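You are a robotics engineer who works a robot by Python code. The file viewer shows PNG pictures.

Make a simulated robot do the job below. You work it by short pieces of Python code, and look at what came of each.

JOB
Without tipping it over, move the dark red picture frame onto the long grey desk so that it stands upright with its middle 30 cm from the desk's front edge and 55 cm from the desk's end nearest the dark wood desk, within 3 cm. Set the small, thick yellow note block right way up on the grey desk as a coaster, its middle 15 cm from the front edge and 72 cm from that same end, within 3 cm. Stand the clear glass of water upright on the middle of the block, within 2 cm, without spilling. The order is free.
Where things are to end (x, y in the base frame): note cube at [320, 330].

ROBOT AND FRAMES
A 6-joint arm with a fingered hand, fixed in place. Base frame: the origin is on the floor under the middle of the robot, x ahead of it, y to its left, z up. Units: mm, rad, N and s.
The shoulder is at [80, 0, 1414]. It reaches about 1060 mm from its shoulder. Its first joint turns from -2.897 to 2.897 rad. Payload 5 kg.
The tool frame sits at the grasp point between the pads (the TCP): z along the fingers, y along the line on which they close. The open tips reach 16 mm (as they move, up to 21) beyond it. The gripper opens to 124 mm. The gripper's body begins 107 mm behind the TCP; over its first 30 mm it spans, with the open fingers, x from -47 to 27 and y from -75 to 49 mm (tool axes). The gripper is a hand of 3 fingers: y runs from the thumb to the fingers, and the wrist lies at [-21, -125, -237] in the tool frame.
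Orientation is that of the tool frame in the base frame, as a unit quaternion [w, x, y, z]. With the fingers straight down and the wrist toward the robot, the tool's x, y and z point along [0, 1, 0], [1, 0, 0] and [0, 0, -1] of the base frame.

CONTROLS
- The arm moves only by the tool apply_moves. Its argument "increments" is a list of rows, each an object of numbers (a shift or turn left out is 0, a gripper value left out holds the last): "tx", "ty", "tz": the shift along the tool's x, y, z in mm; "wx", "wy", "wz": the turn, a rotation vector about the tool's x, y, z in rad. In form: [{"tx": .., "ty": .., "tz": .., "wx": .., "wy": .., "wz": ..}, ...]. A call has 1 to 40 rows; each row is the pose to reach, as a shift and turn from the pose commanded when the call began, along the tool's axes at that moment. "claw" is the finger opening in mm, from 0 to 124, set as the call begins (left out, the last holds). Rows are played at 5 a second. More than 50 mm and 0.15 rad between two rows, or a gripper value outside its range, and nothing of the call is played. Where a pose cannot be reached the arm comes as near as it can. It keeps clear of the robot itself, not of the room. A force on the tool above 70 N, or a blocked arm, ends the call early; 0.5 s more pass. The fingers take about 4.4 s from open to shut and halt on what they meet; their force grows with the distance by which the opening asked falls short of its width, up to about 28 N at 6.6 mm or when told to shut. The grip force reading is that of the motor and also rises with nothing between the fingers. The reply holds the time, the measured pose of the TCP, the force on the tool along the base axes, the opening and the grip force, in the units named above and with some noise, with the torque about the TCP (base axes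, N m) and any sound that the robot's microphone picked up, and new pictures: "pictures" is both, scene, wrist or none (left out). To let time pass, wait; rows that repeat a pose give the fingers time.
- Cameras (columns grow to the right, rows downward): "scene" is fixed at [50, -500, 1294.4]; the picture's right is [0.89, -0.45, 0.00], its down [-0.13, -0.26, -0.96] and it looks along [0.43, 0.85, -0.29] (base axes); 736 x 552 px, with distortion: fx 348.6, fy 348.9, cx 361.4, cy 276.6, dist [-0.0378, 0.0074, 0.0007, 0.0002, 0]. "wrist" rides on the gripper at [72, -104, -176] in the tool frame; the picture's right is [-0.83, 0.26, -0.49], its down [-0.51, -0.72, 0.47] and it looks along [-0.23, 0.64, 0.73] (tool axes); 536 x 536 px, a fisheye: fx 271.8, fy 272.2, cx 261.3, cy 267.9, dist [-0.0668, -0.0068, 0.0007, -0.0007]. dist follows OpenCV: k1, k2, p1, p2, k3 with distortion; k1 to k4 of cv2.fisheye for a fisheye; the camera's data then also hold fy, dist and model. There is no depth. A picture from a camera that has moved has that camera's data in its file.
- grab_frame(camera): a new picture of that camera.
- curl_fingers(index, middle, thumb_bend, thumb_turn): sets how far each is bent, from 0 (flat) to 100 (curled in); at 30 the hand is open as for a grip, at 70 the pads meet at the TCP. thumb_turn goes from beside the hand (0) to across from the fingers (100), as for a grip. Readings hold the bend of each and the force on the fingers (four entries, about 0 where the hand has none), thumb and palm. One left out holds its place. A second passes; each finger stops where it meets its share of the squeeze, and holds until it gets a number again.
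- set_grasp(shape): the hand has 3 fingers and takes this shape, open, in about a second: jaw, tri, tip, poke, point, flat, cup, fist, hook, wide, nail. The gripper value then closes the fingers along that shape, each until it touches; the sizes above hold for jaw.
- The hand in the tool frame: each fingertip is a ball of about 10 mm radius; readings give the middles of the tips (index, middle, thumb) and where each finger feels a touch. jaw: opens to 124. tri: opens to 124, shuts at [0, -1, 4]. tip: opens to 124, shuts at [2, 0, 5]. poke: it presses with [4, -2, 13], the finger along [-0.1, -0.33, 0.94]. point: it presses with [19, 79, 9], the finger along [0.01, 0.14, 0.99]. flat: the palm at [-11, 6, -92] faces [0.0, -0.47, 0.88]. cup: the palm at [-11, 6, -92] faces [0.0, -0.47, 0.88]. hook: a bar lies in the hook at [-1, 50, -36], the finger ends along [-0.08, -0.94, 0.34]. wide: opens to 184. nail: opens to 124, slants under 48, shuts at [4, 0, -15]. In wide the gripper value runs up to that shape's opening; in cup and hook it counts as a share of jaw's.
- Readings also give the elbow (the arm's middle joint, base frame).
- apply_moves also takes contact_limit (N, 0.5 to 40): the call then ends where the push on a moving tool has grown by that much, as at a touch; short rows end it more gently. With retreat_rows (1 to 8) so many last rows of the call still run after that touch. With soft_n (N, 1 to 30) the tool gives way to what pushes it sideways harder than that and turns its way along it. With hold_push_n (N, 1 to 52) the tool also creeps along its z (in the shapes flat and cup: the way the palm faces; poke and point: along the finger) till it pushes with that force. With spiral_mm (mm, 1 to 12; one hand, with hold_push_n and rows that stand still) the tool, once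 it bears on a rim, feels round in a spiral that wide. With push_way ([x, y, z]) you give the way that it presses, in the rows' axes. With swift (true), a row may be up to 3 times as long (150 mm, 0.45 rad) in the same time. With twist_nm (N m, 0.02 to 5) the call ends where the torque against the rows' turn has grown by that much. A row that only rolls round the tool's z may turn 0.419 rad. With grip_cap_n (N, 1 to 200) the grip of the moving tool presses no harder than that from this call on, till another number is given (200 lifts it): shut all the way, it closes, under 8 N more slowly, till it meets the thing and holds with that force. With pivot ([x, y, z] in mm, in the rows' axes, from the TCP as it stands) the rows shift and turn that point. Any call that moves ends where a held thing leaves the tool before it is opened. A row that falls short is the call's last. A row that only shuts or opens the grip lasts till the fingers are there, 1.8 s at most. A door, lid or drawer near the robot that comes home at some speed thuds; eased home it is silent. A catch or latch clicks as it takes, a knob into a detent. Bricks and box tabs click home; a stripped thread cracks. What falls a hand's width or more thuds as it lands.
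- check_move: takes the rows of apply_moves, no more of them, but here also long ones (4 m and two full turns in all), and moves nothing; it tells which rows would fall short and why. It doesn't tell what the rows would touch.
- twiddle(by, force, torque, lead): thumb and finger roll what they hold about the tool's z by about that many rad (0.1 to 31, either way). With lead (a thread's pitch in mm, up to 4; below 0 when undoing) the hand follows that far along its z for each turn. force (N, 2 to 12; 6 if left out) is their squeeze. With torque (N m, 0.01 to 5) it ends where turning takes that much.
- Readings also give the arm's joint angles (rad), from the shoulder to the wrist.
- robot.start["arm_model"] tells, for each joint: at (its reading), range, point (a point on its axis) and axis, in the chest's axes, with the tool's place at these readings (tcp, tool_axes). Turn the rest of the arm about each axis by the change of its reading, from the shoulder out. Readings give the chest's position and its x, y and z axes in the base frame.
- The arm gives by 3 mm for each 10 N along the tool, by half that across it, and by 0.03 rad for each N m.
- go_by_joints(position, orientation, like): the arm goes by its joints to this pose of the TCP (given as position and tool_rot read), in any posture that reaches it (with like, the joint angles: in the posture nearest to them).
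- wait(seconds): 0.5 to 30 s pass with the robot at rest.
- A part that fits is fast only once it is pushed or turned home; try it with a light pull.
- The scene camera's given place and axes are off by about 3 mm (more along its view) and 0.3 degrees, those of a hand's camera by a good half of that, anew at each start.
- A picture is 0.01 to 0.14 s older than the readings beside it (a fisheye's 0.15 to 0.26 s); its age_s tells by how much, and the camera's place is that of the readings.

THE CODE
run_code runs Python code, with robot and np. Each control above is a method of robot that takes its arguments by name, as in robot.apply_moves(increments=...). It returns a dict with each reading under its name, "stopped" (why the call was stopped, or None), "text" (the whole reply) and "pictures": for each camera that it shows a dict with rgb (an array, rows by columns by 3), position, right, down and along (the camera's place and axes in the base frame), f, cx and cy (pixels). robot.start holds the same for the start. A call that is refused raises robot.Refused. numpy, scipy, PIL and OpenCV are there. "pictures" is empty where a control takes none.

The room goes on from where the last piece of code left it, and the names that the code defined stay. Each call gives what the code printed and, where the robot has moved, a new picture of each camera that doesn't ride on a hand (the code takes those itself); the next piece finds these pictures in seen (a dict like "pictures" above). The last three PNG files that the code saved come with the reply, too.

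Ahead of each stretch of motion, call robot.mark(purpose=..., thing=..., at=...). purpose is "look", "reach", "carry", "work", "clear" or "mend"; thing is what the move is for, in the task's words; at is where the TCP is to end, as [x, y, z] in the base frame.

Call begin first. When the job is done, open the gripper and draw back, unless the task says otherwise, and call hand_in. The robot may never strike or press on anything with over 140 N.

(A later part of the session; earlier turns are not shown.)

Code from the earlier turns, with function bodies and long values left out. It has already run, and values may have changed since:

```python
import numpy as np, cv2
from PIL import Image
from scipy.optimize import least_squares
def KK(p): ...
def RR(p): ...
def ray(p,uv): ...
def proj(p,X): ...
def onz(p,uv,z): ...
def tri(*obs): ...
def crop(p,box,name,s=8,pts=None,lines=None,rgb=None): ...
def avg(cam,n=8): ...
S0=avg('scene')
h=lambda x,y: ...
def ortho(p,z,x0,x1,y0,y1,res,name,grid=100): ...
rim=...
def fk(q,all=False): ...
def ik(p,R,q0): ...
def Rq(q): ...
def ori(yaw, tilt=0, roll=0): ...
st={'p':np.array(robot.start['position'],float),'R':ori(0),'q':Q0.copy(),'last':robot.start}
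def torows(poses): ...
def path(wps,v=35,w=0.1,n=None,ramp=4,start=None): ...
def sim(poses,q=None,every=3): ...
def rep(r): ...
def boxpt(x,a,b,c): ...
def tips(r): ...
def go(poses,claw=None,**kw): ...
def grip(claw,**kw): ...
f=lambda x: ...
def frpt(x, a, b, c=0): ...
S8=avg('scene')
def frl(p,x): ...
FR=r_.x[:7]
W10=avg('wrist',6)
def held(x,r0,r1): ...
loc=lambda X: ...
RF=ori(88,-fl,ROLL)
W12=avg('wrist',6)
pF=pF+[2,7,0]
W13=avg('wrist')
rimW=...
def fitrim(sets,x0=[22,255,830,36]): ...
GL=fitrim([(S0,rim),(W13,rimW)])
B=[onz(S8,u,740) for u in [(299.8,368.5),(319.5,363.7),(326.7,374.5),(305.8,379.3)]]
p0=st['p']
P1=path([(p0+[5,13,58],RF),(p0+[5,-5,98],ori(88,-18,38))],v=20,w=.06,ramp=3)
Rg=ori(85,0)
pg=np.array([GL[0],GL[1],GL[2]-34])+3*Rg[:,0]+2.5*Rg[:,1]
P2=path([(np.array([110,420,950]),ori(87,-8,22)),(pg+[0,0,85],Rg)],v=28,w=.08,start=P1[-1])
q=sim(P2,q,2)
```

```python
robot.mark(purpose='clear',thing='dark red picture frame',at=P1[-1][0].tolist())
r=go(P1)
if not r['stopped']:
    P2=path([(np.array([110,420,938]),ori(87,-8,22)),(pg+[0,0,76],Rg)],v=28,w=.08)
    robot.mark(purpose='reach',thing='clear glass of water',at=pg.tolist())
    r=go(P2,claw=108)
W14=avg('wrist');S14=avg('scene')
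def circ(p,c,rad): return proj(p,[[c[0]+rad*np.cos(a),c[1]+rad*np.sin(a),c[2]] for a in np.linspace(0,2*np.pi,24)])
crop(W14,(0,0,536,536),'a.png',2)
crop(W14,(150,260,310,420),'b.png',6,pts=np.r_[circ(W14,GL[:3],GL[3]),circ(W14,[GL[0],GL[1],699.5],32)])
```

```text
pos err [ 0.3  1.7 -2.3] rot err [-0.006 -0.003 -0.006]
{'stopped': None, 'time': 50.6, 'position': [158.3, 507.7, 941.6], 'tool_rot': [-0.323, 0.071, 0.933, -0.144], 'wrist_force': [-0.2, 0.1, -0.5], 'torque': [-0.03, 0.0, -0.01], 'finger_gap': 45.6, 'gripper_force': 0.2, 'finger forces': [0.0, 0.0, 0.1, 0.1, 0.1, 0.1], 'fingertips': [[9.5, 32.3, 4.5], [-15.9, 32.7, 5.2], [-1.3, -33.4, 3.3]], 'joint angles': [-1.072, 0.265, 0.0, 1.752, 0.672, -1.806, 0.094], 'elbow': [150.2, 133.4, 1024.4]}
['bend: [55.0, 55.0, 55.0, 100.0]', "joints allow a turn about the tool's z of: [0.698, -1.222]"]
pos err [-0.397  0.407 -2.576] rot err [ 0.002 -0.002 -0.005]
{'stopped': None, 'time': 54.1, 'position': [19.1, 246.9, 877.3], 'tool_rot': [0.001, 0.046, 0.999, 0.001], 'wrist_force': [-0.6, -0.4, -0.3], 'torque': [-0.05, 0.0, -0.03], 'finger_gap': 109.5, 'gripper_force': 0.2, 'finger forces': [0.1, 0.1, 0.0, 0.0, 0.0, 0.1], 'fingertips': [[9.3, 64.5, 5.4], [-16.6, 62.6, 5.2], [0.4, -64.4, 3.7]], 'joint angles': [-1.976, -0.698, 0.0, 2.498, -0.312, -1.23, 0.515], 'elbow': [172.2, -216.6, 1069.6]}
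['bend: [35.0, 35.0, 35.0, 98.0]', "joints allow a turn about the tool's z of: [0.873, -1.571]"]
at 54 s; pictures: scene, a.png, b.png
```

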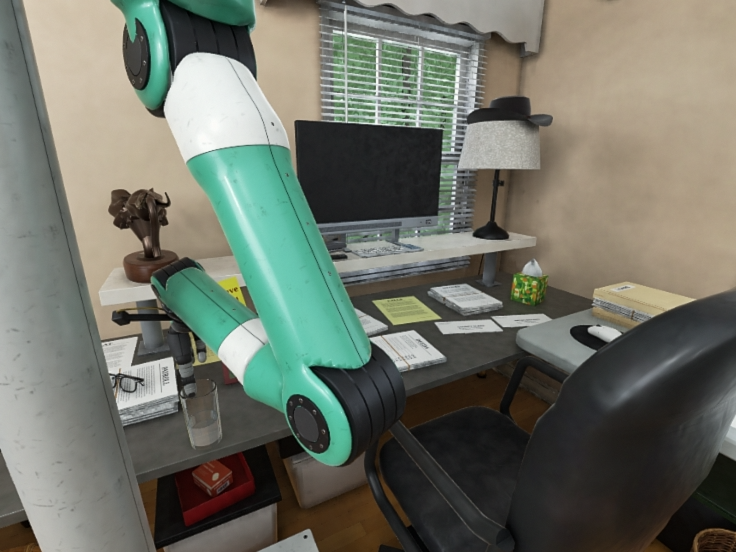

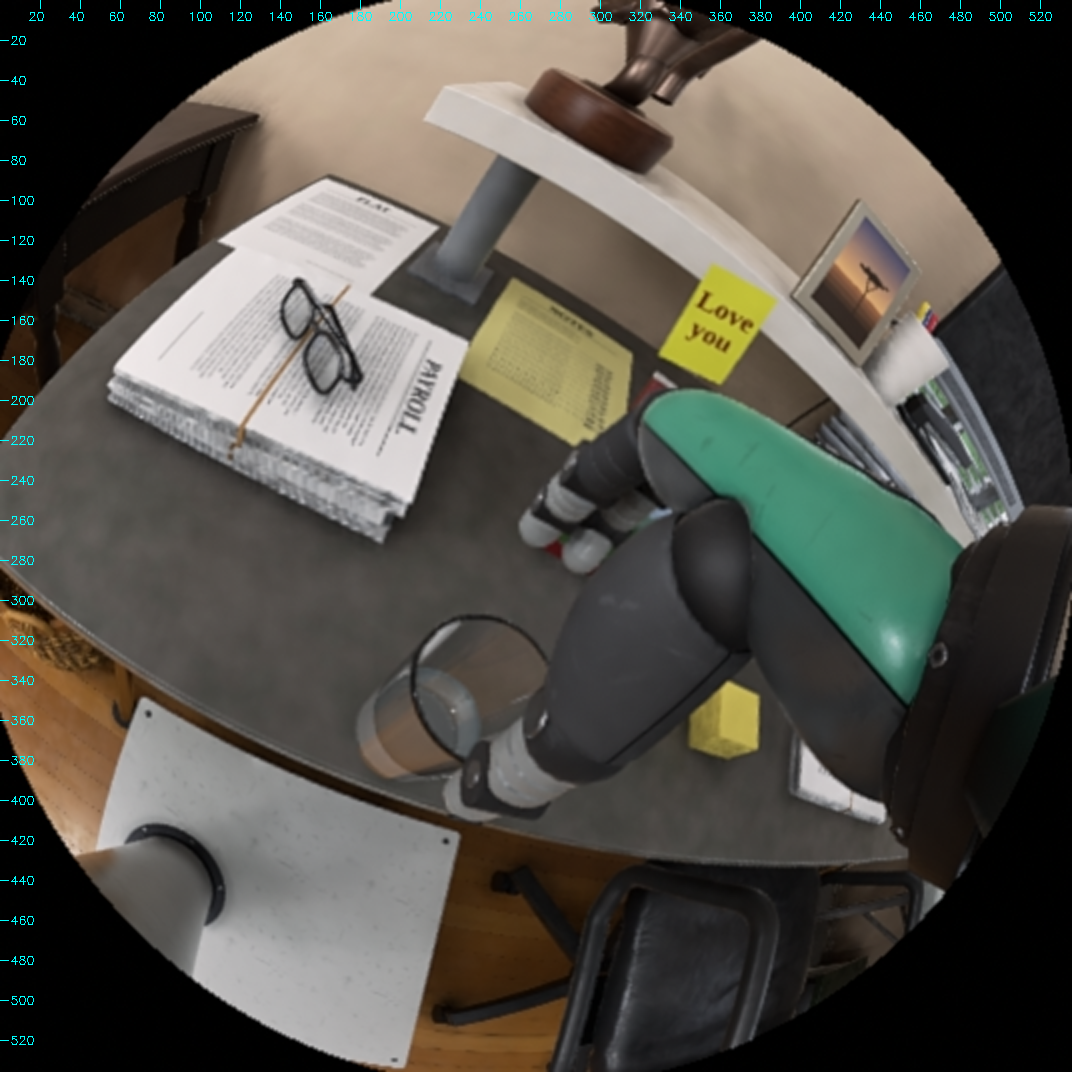

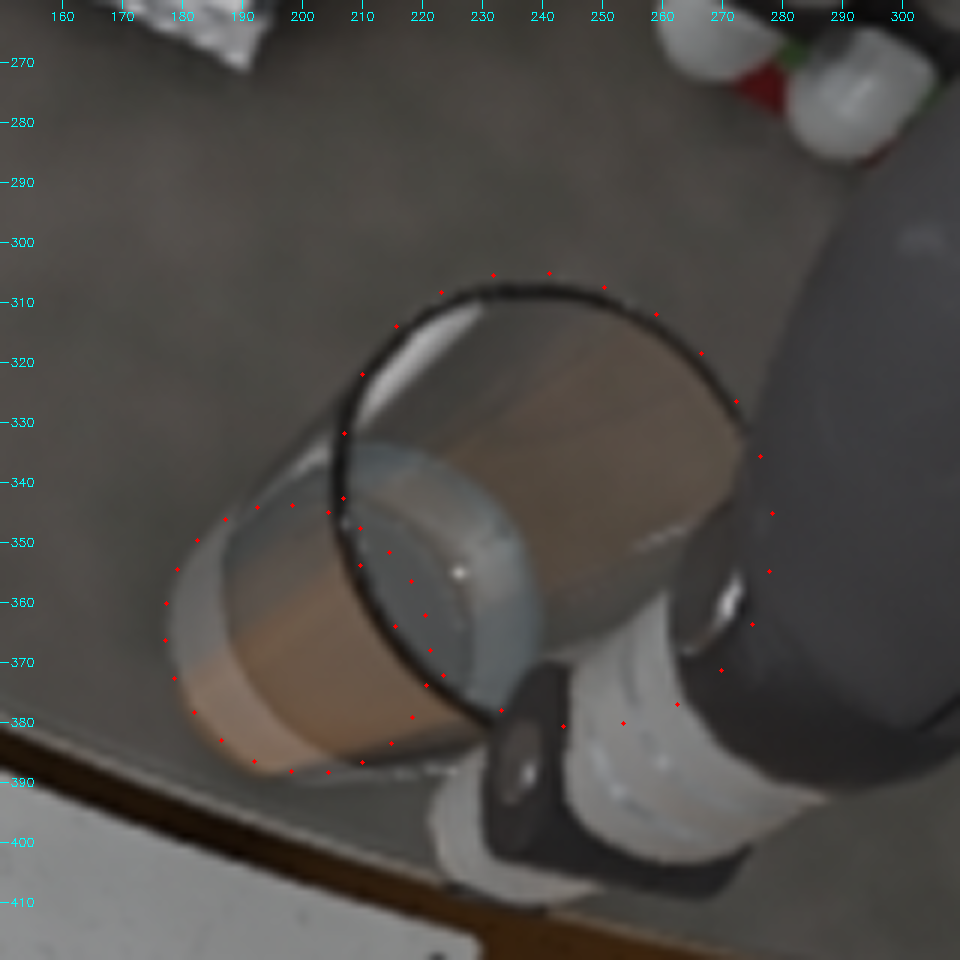

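```python
rim14=[(206,340),(208.3,328),(214,318),(224,310.3),(237,308),(250,310),(262,316.5),(272,329),(208.5,354),(215,366.5),(223,374.5),(230,379.5)]
GL=fitrim([(S0,rim),(W14,rim14*2)])
pg=np.array([GL[0],GL[1],GL[2]-35])+3*Rg[:,0]+2*Rg[:,1]
r=go(path([(pg,Rg)],v=15,ramp=3),claw=96);print(tips(r))
W15=avg('wrist',4)
if not r['stopped'] and max(r['finger forces'])<0.5:
    r=grip(0,grip_cap_n=22);print(tips(r));rg=r
W16=avg('wrist',6);S16=avg('scene')
crop(W16,(170,220,350,420),'a.png',5,pts=np.r_[circ(W16,GL[:3],GL[3]),circ(W16,[GL[0],GL[1],699.5],32)])
crop(S16,(150,350,260,470),'b.png',8,pts=np.r_[circ(S16,GL[:3],GL[3]),circ(S16,[GL[0],GL[1],699.5],32)])
```

```text
[ 22.372 240.302 839.706  36.3  ] 2.528235595856522
pos err [-0.558  0.144 -1.806] rot err [-0.    -0.002 -0.005]
{'stopped': None, 'time': 56.3, 'position': [19.0, 242.7, 802.9], 'tool_rot': [0.001, 0.046, 0.999, 0.0], 'wrist_force': [0.2, 0.1, 0.2], 'torque': [0.02, -0.02, -0.03], 'finger_gap': 97.7, 'gripper_force': 0.0, 'finger forces': [0.0, 0.0, 0.0, 0.0, 0.1, 0.0], 'fingertips': [[7.8, 57.4, 4.7], [-15.3, 57.8, 5.4], [-0.5, -58.6, 4.2]], 'joint angles': [-1.988, -0.714, 0.0, 2.3, -0.349, -1.035, 0.602], 'elbow': [179.6, -222.4, 1073.7]}
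['bend: [39.0, 39.0, 38.0, 99.0]', "joints allow a turn about the tool's z of: [1.222, 0.0]"]
[[ 16.517 300.573 798.19 ]
 [ 39.558 298.849 797.536]
 [ 14.121 184.302 798.696]]
{'stopped': None, 'time': 58.6, 'position': [19.0, 242.5, 802.6], 'tool_rot': [0.001, 0.046, 0.999, 0.0], 'wrist_force': [-0.5, 0.1, -0.5], 'torque': [-0.01, -0.03, 0.02], 'finger_gap': 62.0, 'gripper_force': 22.3, 'finger forces': [12.4, 7.9, 0.0, 0.0, 20.9, 0.0], 'fingertips': [[7.7, 38.2, 5.4], [-16.4, 40.1, 3.6], [0.3, -43.9, 3.2]], 'joint angles': [-1.99, -0.714, 0.0, 2.3, -0.349, -1.033, 0.602], 'elbow': [179.6, -222.4, 1073.7]}
['mean force: [-0.15, -0.01, -0.04]', 'bend: [52.0, 50.0, 50.0, 100.0]', 'touch: [[4.7, 32.0, 3.9], [-14.2, 33.3, 5.1], [-0.3, -37.3, 3.1]]', "joints allow a turn about the tool's z of: [1.222, 0.0]"]
[[ 14.854 281.245 797.188]
 [ 39.023 280.923 799.036]
 [ 14.673 198.813 799.395]]
at 59 s; pictures: scene, a.png, b.png
```

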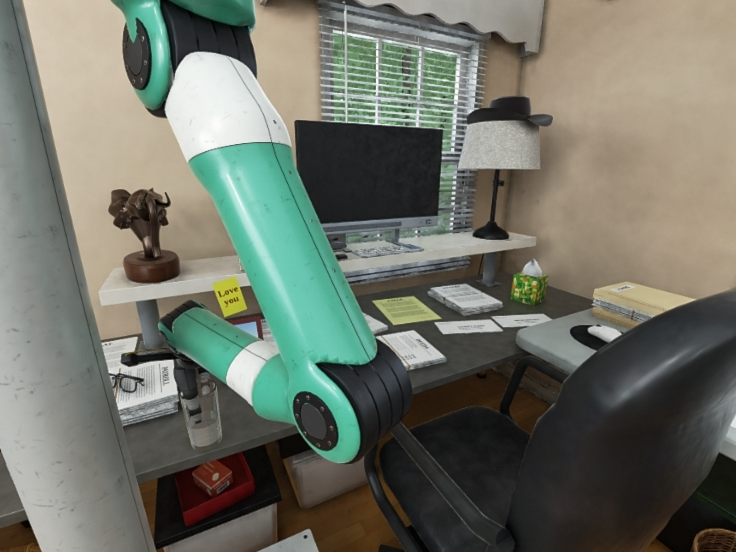

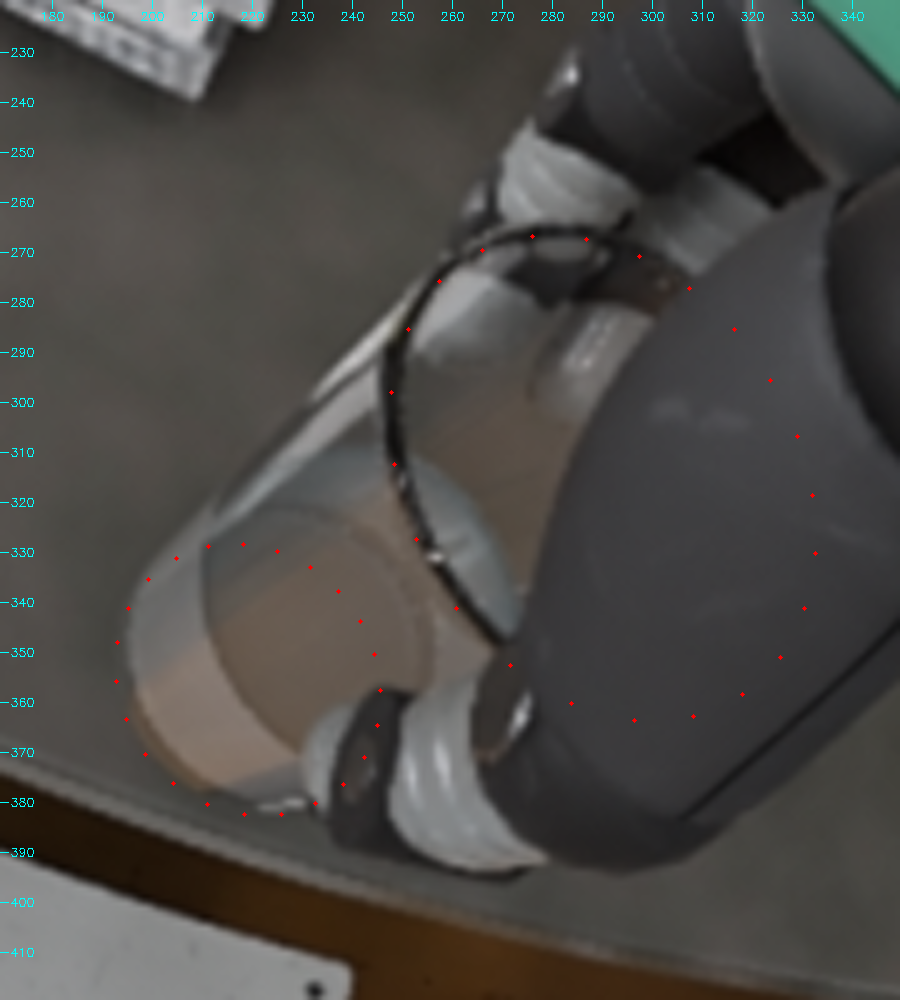

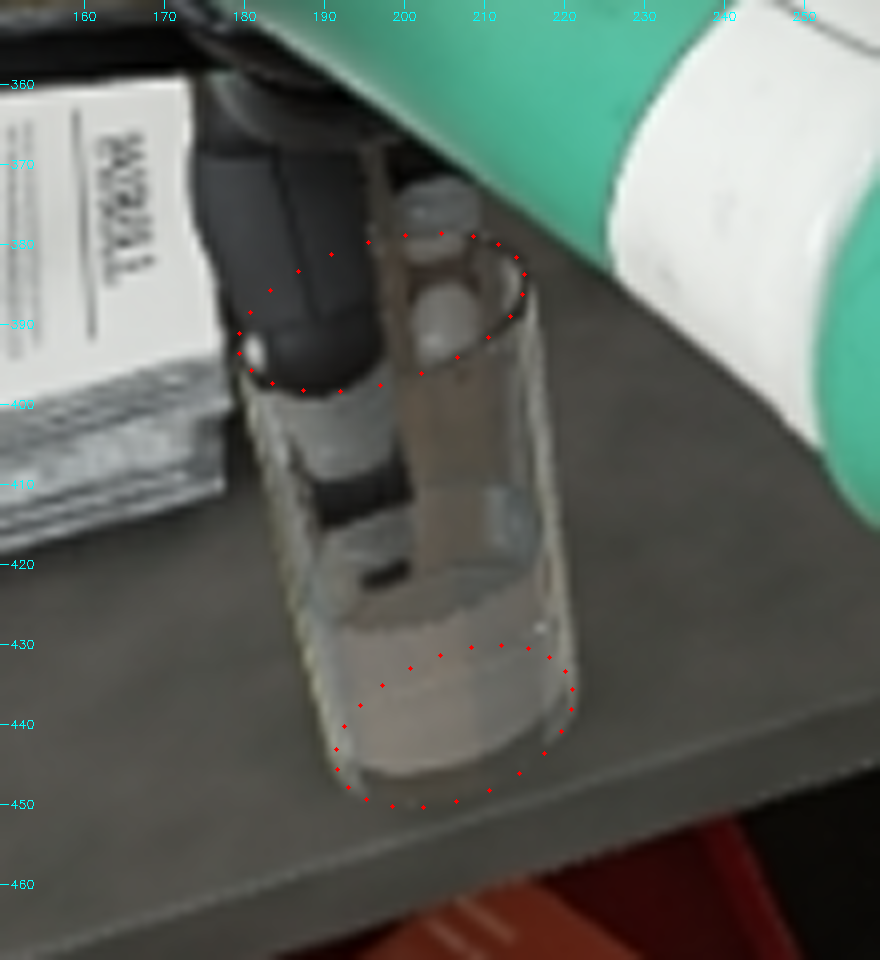

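```python
pG=np.array([316,345,843.])
robot.mark(purpose='carry',thing='clear glass of water',at=pG.tolist())
r=go(path([(pg+[2,3,22],Rg)],v=8,ramp=2))
W17=avg('wrist',6)
crop(W17,(170,220,350,420),'a.png',5,pts=np.r_[circ(W16,GL[:3],GL[3]),circ(W16,[GL[0],GL[1],699.5],32)])
P=path([(np.array([110,283,858]),Rg),(np.array([240,324,868]),Rg),(pG+[0,0,17],Rg)],v=17,ramp=5)
q=sim(P,every=3);print(len(P),robot.check_move(increments=torows(P))['text'])
```

```text
pos err [ 0.042  0.044 -1.006] rot err [-0.     0.    -0.005]
{'stopped': None, 'time': 60.2, 'position': [21.6, 245.6, 825.7], 'tool_rot': [0.0, 0.046, 0.999, 0.0], 'wrist_force': [-0.4, 0.1, -4.1], 'torque': [0.03, 0.03, 0.01], 'finger_gap': 61.8, 'gripper_force': 21.6, 'finger forces': [12.2, 8.1, 0.0, 0.0, 21.2, 0.1], 'fingertips': [[7.7, 38.2, 5.4], [-16.4, 40.1, 3.6], [-0.3, -44.3, 3.4]], 'joint angles': [-1.957, -0.71, 0.0, 2.36, -0.319, -1.082, 0.545], 'elbow': [170.9, -224.7, 1073.6]}
['bend: [52.0, 50.0, 50.0, 100.0]', 'touch: [[5.7, 33.1, 4.2], [-14.8, 33.9, 3.7], [-0.4, -37.4, 3.4]]', "joints allow a turn about the tool's z of: [1.047, -0.175]"]
0 [ 22. 246. 827.] err 0.0 [-1.94 -0.71  0.    2.37 -0.31 -1.08  0.52] elbow [ 167. -225. 1073.] wrist [  33.  120. 1065.]
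3 [ 46. 257. 838.] err 0.0 [-1.75 -0.7   0.    2.39 -0.18 -1.07  0.3 ] elbow [ 121. -234. 1070.] wrist [  56.  131. 1076.]
6 [ 88. 275. 854.] err 0.0 [-1.44 -0.65  0.    2.41  0.03 -1.12 -0.04] elbow [  52. -217. 1058.] wrist [  99.  148. 1091.]
9 [133. 291. 861.] err 0.0 [-1.2  -0.56  0.    2.4   0.18 -1.21 -0.29] elbow [  12. -176. 1041.] wrist [ 144.  165. 1098.]
12 [179. 306. 866.] err 0.0 [-1.02 -0.46  0.    2.36  0.28 -1.31 -0.45] elbow [   1. -129. 1024.] wrist [ 190.  180. 1103.]
15 [226. 320. 868.] err 0.0 [-0.89 -0.36  0.    2.29  0.35 -1.39 -0.56] elbow [  12.  -85. 1011.] wrist [ 236.  194. 1105.]
18 [273. 333. 866.] err 0.0 [-0.8  -0.25  0.    2.21  0.4  -1.44 -0.64] elbow [  34.  -47. 1001.] wrist [ 283.  207. 1104.]
21 [310. 344. 861.] err 0.0 [-0.73 -0.17  0.    2.12  0.43 -1.46 -0.69] elbow [ 56. -21. 998.] wrist [ 321.  217. 1098.]
23 [316. 345. 860.] err 0.0 [-0.73 -0.16  0.    2.11  0.43 -1.46 -0.7 ] elbow [ 60. -18. 997.] wrist [ 326.  219. 1098.]
24 every row is in reach
fingertips at the last pose, as now bent (base frame): [[311.0, 384.0, 853.0], [335.0, 384.0, 854.0], [311.0, 302.0, 854.0]]
at 60 s; pictures: scene, a.png
```

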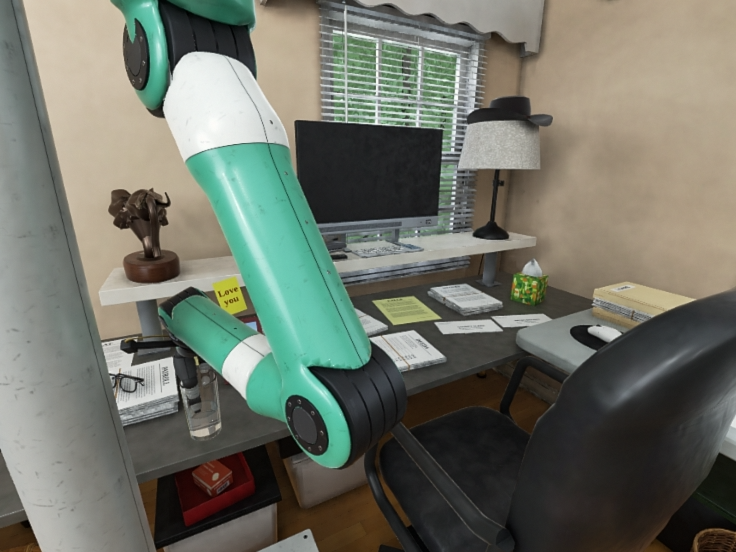

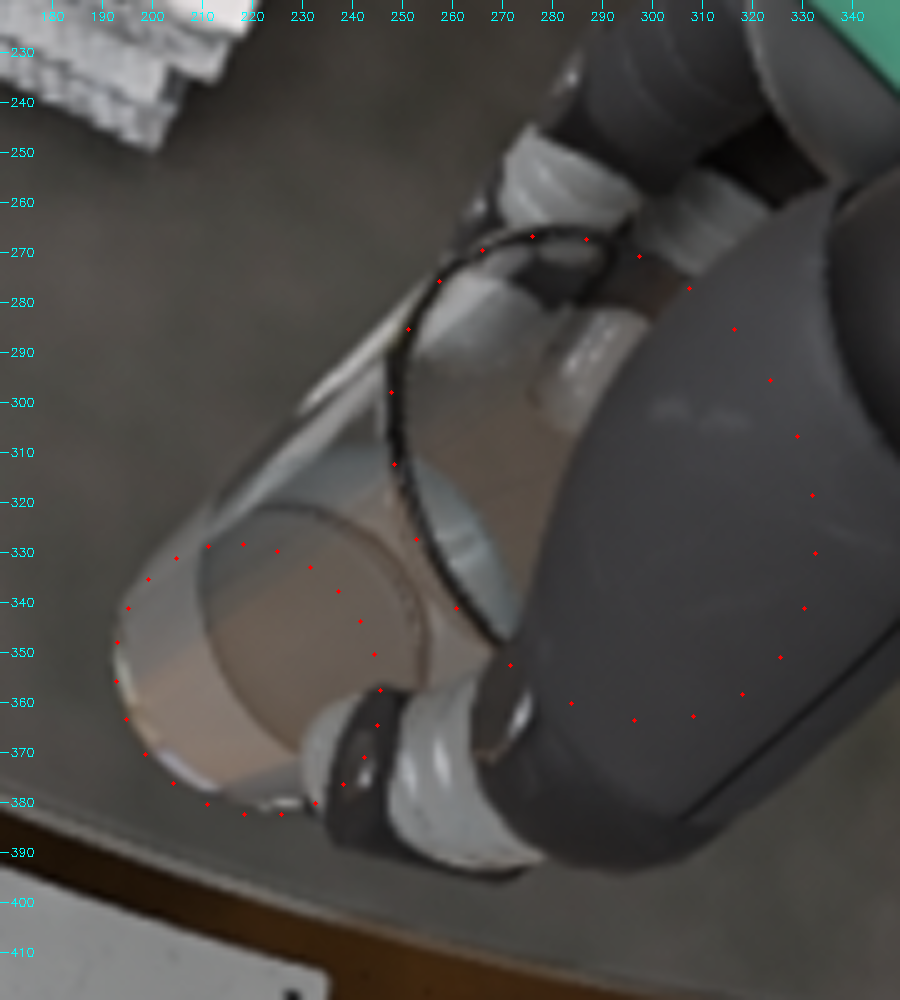

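```python
r=go(P)
W18=avg('wrist',6);S18=avg('scene')
BL=np.array([319.5,343.5,np.radians(89),60,60,700,740])
bp=[boxpt(BL,a,b,c) for a in(-1,1) for b in (-1,1) for c in (0,1)]
gc=np.array(r['position'])+[3.5,-1.8,699.5-802.6];print(gc)
crop(W18,(160,230,340,430),'a.png',5,pts=np.r_[circ(W16,GL[:3],GL[3]),circ(W16,[GL[0],GL[1],699.5],32),proj(W18,bp)])
crop(S18,(275,320,355,405),'b.png',11,pts=np.r_[circ(S18,gc,32)])
```

```text
pos err [ 0.1 -0.2 -0.4] rot err [-0.     0.    -0.001]
{'stopped': None, 'time': 65.1, 'position': [316.1, 344.8, 859.6], 'tool_rot': [0.0, 0.044, 0.999, 0.0], 'wrist_force': [0.4, 0.0, -4.2], 'torque': [0.03, 0.06, 0.03], 'finger_gap': 61.8, 'gripper_force': 22.2, 'finger forces': [13.0, 9.0, 0.0, 0.1, 21.5, 0.1], 'fingertips': [[7.7, 38.2, 5.4], [-14.8, 40.9, 5.1], [-0.3, -43.5, 3.4]], 'joint angles': [-0.73, -0.161, 0.0, 2.11, 0.428, -1.457, -0.693], 'elbow': [59.3, -18.6, 996.5]}
['bend: [52.0, 50.0, 50.0, 100.0]', 'touch: [[5.1, 31.5, 4.6], [-13.4, 33.6, 4.3], [-0.3, -37.7, 2.8]]', "joints allow a turn about the tool's z of: [1.92, -1.047]"]
[319.6 343.  756.5]
at 65 s; pictures: scene, a.png, b.png
```

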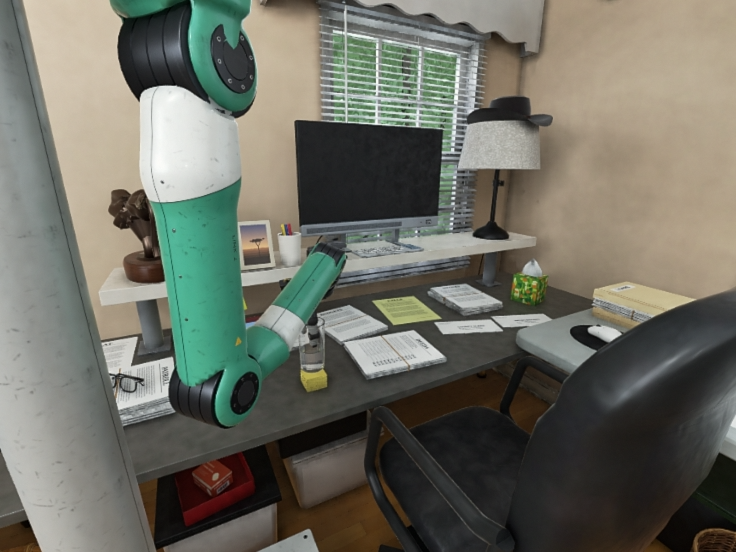

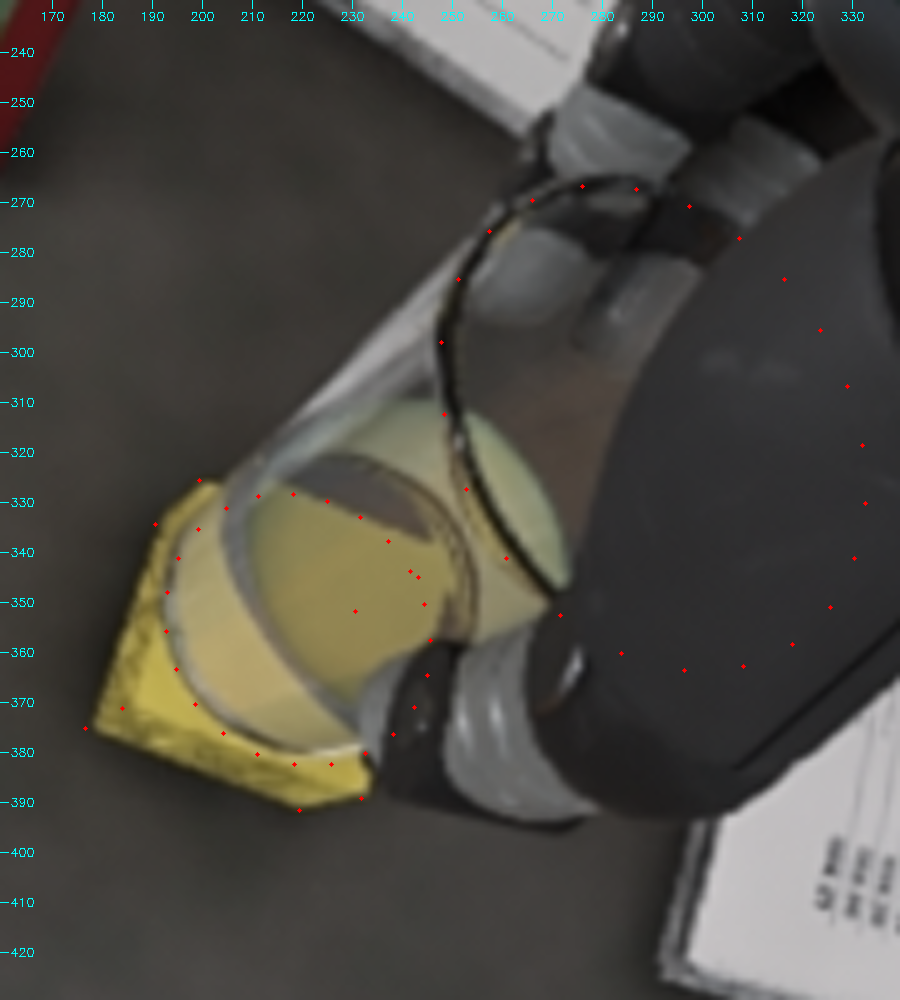

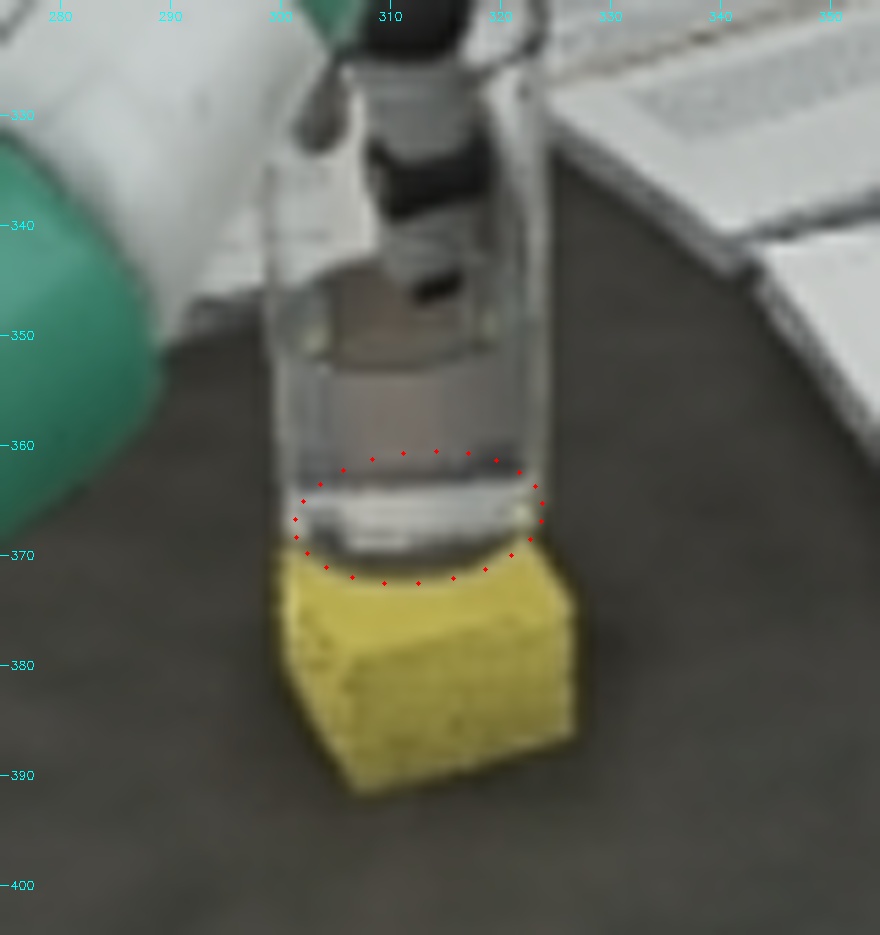

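```python
pG=np.array([317.3,344,843.])
r=go([(pG+d,Rg) for d in ([-.8,.6,14],[-.3,.2,10],[0,0,6.5],[0,0,3.5],[0,0,1.5],[0,0,0],[0,0,-1.2],[0,0,-2.4])],contact_limit=5)
```

```text
pos err [-0.5  1.3  2.8] rot err [ 0.     0.    -0.005]
{'stopped': "stopped in row 8: the force on the tool changed by as much as was asked; the commanded pose now lies on the row's line, as far along as the tool got", 'time': 67.3, 'position': [316.8, 345.3, 843.4], 'tool_rot': [0.0, 0.046, 0.999, 0.0], 'wrist_force': [-0.7, -0.6, -2.8], 'torque': [-0.02, -0.02, -0.03], 'finger_gap': 61.9, 'gripper_force': 21.4, 'finger forces': [13.3, 7.8, 0.0, 0.0, 21.7, 0.0], 'fingertips': [[7.7, 38.2, 5.4], [-16.3, 40.0, 4.0], [1.2, -44.6, 4.0]], 'joint angles': [-0.728, -0.171, 0.0, 2.073, 0.428, -1.415, -0.714], 'elbow': [56.3, -20.3, 1001.3]}
['bend: [52.0, 50.0, 50.0, 100.0]', 'touch: [[6.4, 31.9, 4.1], [-13.2, 34.6, 4.3], [0.6, -36.5, 2.7]]', "joints allow a turn about the tool's z of: [2.094, -1.047]", "stopped in row 8: the force on the tool changed by as much as was asked; the commanded pose now lies on the row's line, as far along as the tool got"]
at 67 s; pictures: scene
```

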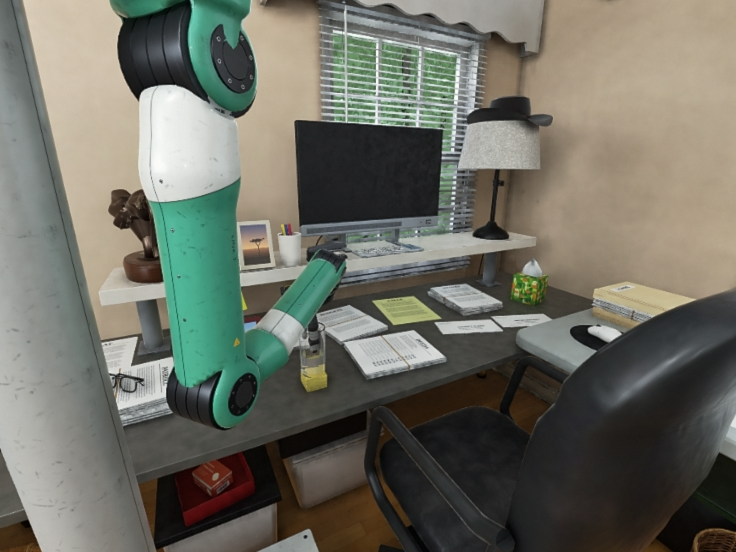

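```python
st['R']=Rg;st['p']=np.array([pG[0],pG[1],843.4])
up=st['p']+[0,0,140]
robot.mark(purpose='clear',thing='clear glass of water',at=up.tolist())
r=grip(104)
if max(r['finger forces'])<0.5 and r['finger_gap']>95:
    r=go(path([(up,Rg)],v=22,ramp=3))
W19=avg('wrist');S19=avg('scene')
crop(W19,(0,0,536,536),'a.png',2)
crop(S19,(275,305,355,405),'b.png',10)
```

```text
{'stopped': None, 'time': 68.6, 'position': [317.0, 345.4, 841.5], 'tool_rot': [0.0, 0.046, 0.999, 0.0], 'wrist_force': [0.2, -0.6, -0.3], 'torque': [0.02, 0.0, 0.0], 'finger_gap': 104.3, 'gripper_force': 0.1, 'finger forces': [0.1, 0.0, 0.0, 0.0, 0.0, 0.1], 'fingertips': [[8.4, 60.9, 5.0], [-16.0, 60.7, 4.9], [-0.2, -63.5, 3.8]], 'joint angles': [-0.724, -0.169, 0.0, 2.072, 0.431, -1.415, -0.717], 'elbow': [56.3, -20.3, 1001.3]}
['mean force: [-0.25, 0.16, -0.18]', 'bend: [37.0, 37.0, 36.0, 98.0]', "joints allow a turn about the tool's z of: [2.094, -1.047]"]
pos err [-1.   0.8 -0.1] rot err [ 0.     0.    -0.005]
{'stopped': None, 'time': 71.1, 'position': [316.3, 344.8, 983.3], 'tool_rot': [0.0, 0.046, 0.999, 0.0], 'wrist_force': [-1.2, -0.1, 0.6], 'torque': [0.01, 0.01, -0.01], 'finger_gap': 104.2, 'gripper_force': 0.1, 'finger forces': [0.1, 0.0, 0.0, 0.1, 0.1, 0.0], 'fingertips': [[8.4, 60.9, 5.0], [-16.0, 60.7, 4.9], [-0.2, -63.5, 3.8]], 'joint angles': [-0.724, -0.017, 0.0, 2.34, 0.436, -1.798, -0.541], 'elbow': [105.6, 19.0, 999.3]}
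['bend: [37.0, 37.0, 36.0, 98.0]', "joints allow a turn about the tool's z of: [1.396, -0.524]"]
at 71 s; pictures: scene, a.png, b.png
```

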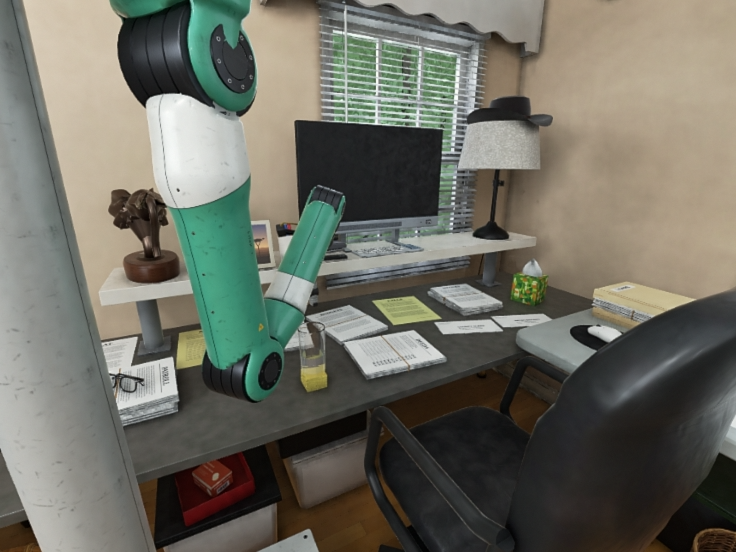

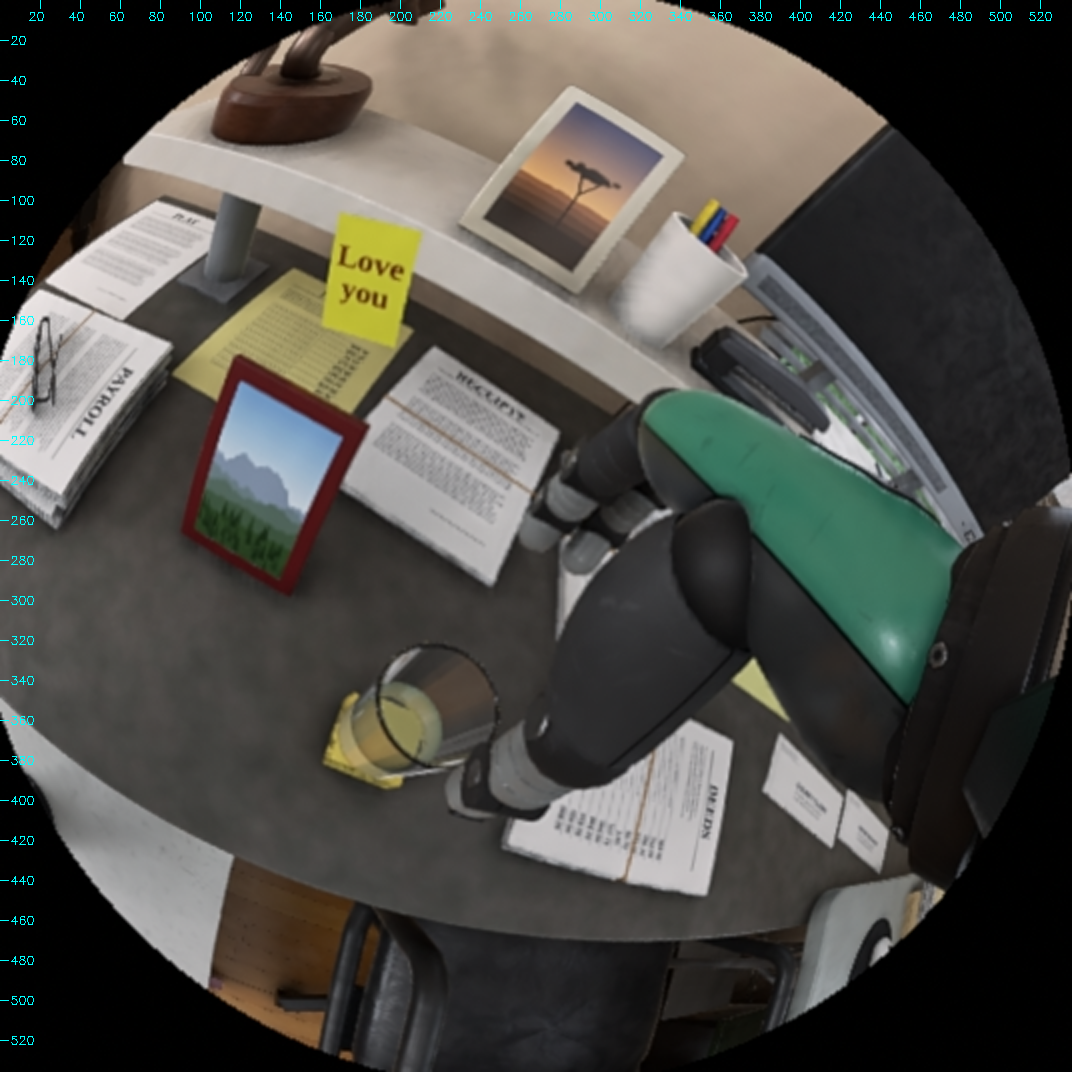

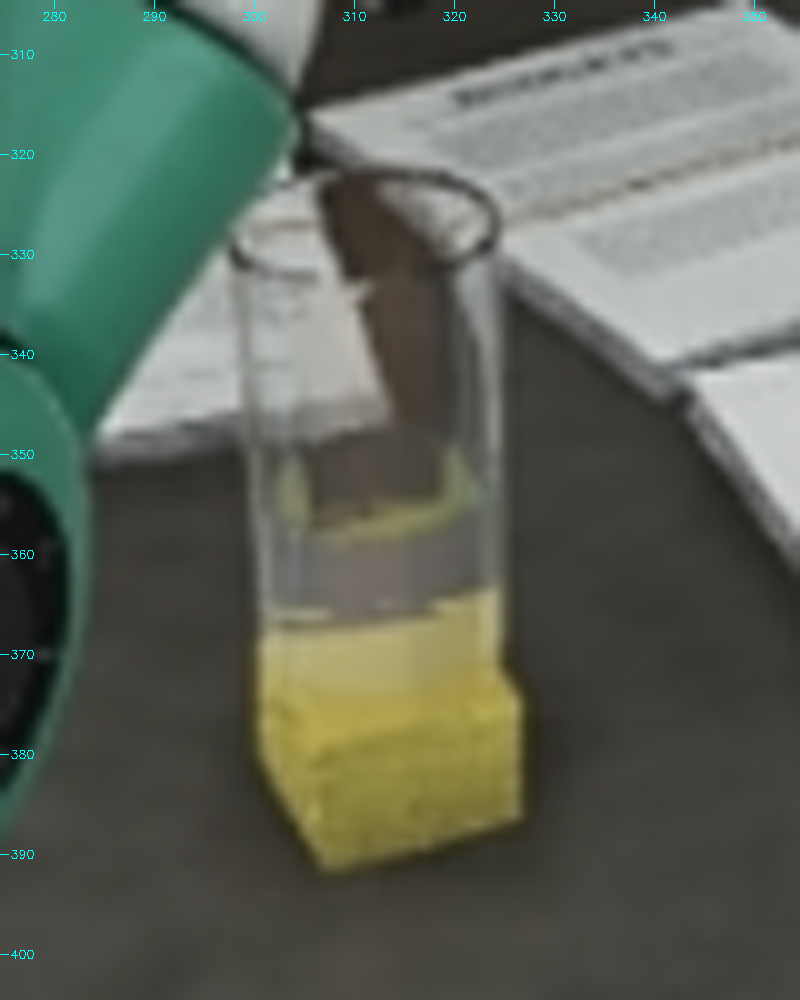

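```python
G2=fitrim([(S19,[(297.8,329),(302,331.7),(318,331),(324.2,326.3),(320,322.8),(311,321.8),(303,323.5)]),(W19,[h(*u) for u in [(379,697),(395,659),(432,644),(475,659),(498,708),(437,768),(394,743)]])],[320,343,880,36])
fb=[onz(W19,h(181,531),705),onz(W19,h(291,596),705)];ft=[onz(W19,h(236,355),869),onz(W19,h(367,425),869)]
print('frame bottom',fb,'top',ft,'face middle',np.mean(fb+ft,0))
print('block base',[onz(W19,h(*u),700) for u in [(324,765),(388,789)]])
print('front edge',[onz(W19,h(*u),699.5) for u in [(235,853),(450,923),(660,940)]])
print('white frame',tri((S0,(275,266)),(W19,h(578,294))))
Image.fromarray(np.clip(np.abs(S19['rgb'].astype(int)-S0['rgb'].astype(int))*3,0,255).astype(np.uint8)).save('a.png')
```

```text
[319.724 344.365 879.157  35.949] 2.2334456598977397
frame bottom [array([ 84.698, 446.29 , 705.   ]), array([209.346, 442.522, 705.   ])] top [array([ 89.203, 517.862, 869.   ]), array([209.476, 515.38 , 869.   ])] face middle [148.181 480.513 787.   ]
block base [array([289.513, 313.237, 700.   ]), array([348.35 , 313.858, 700.   ])]
front edge [array([239.685, 205.105, 699.5  ]), array([433.307, 203.37 , 699.5  ]), array([687.707, 204.088, 699.5  ])]
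white frame (array([298.692, 638.816, 983.817]), [0.2, 0.42])
at 71 s; pictures: a.png
```

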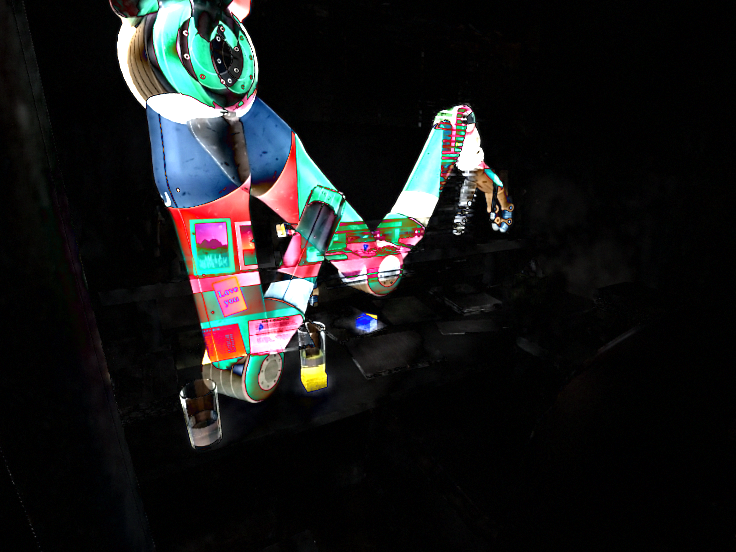

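Request:
hand_in()

```text
Handed in.
```

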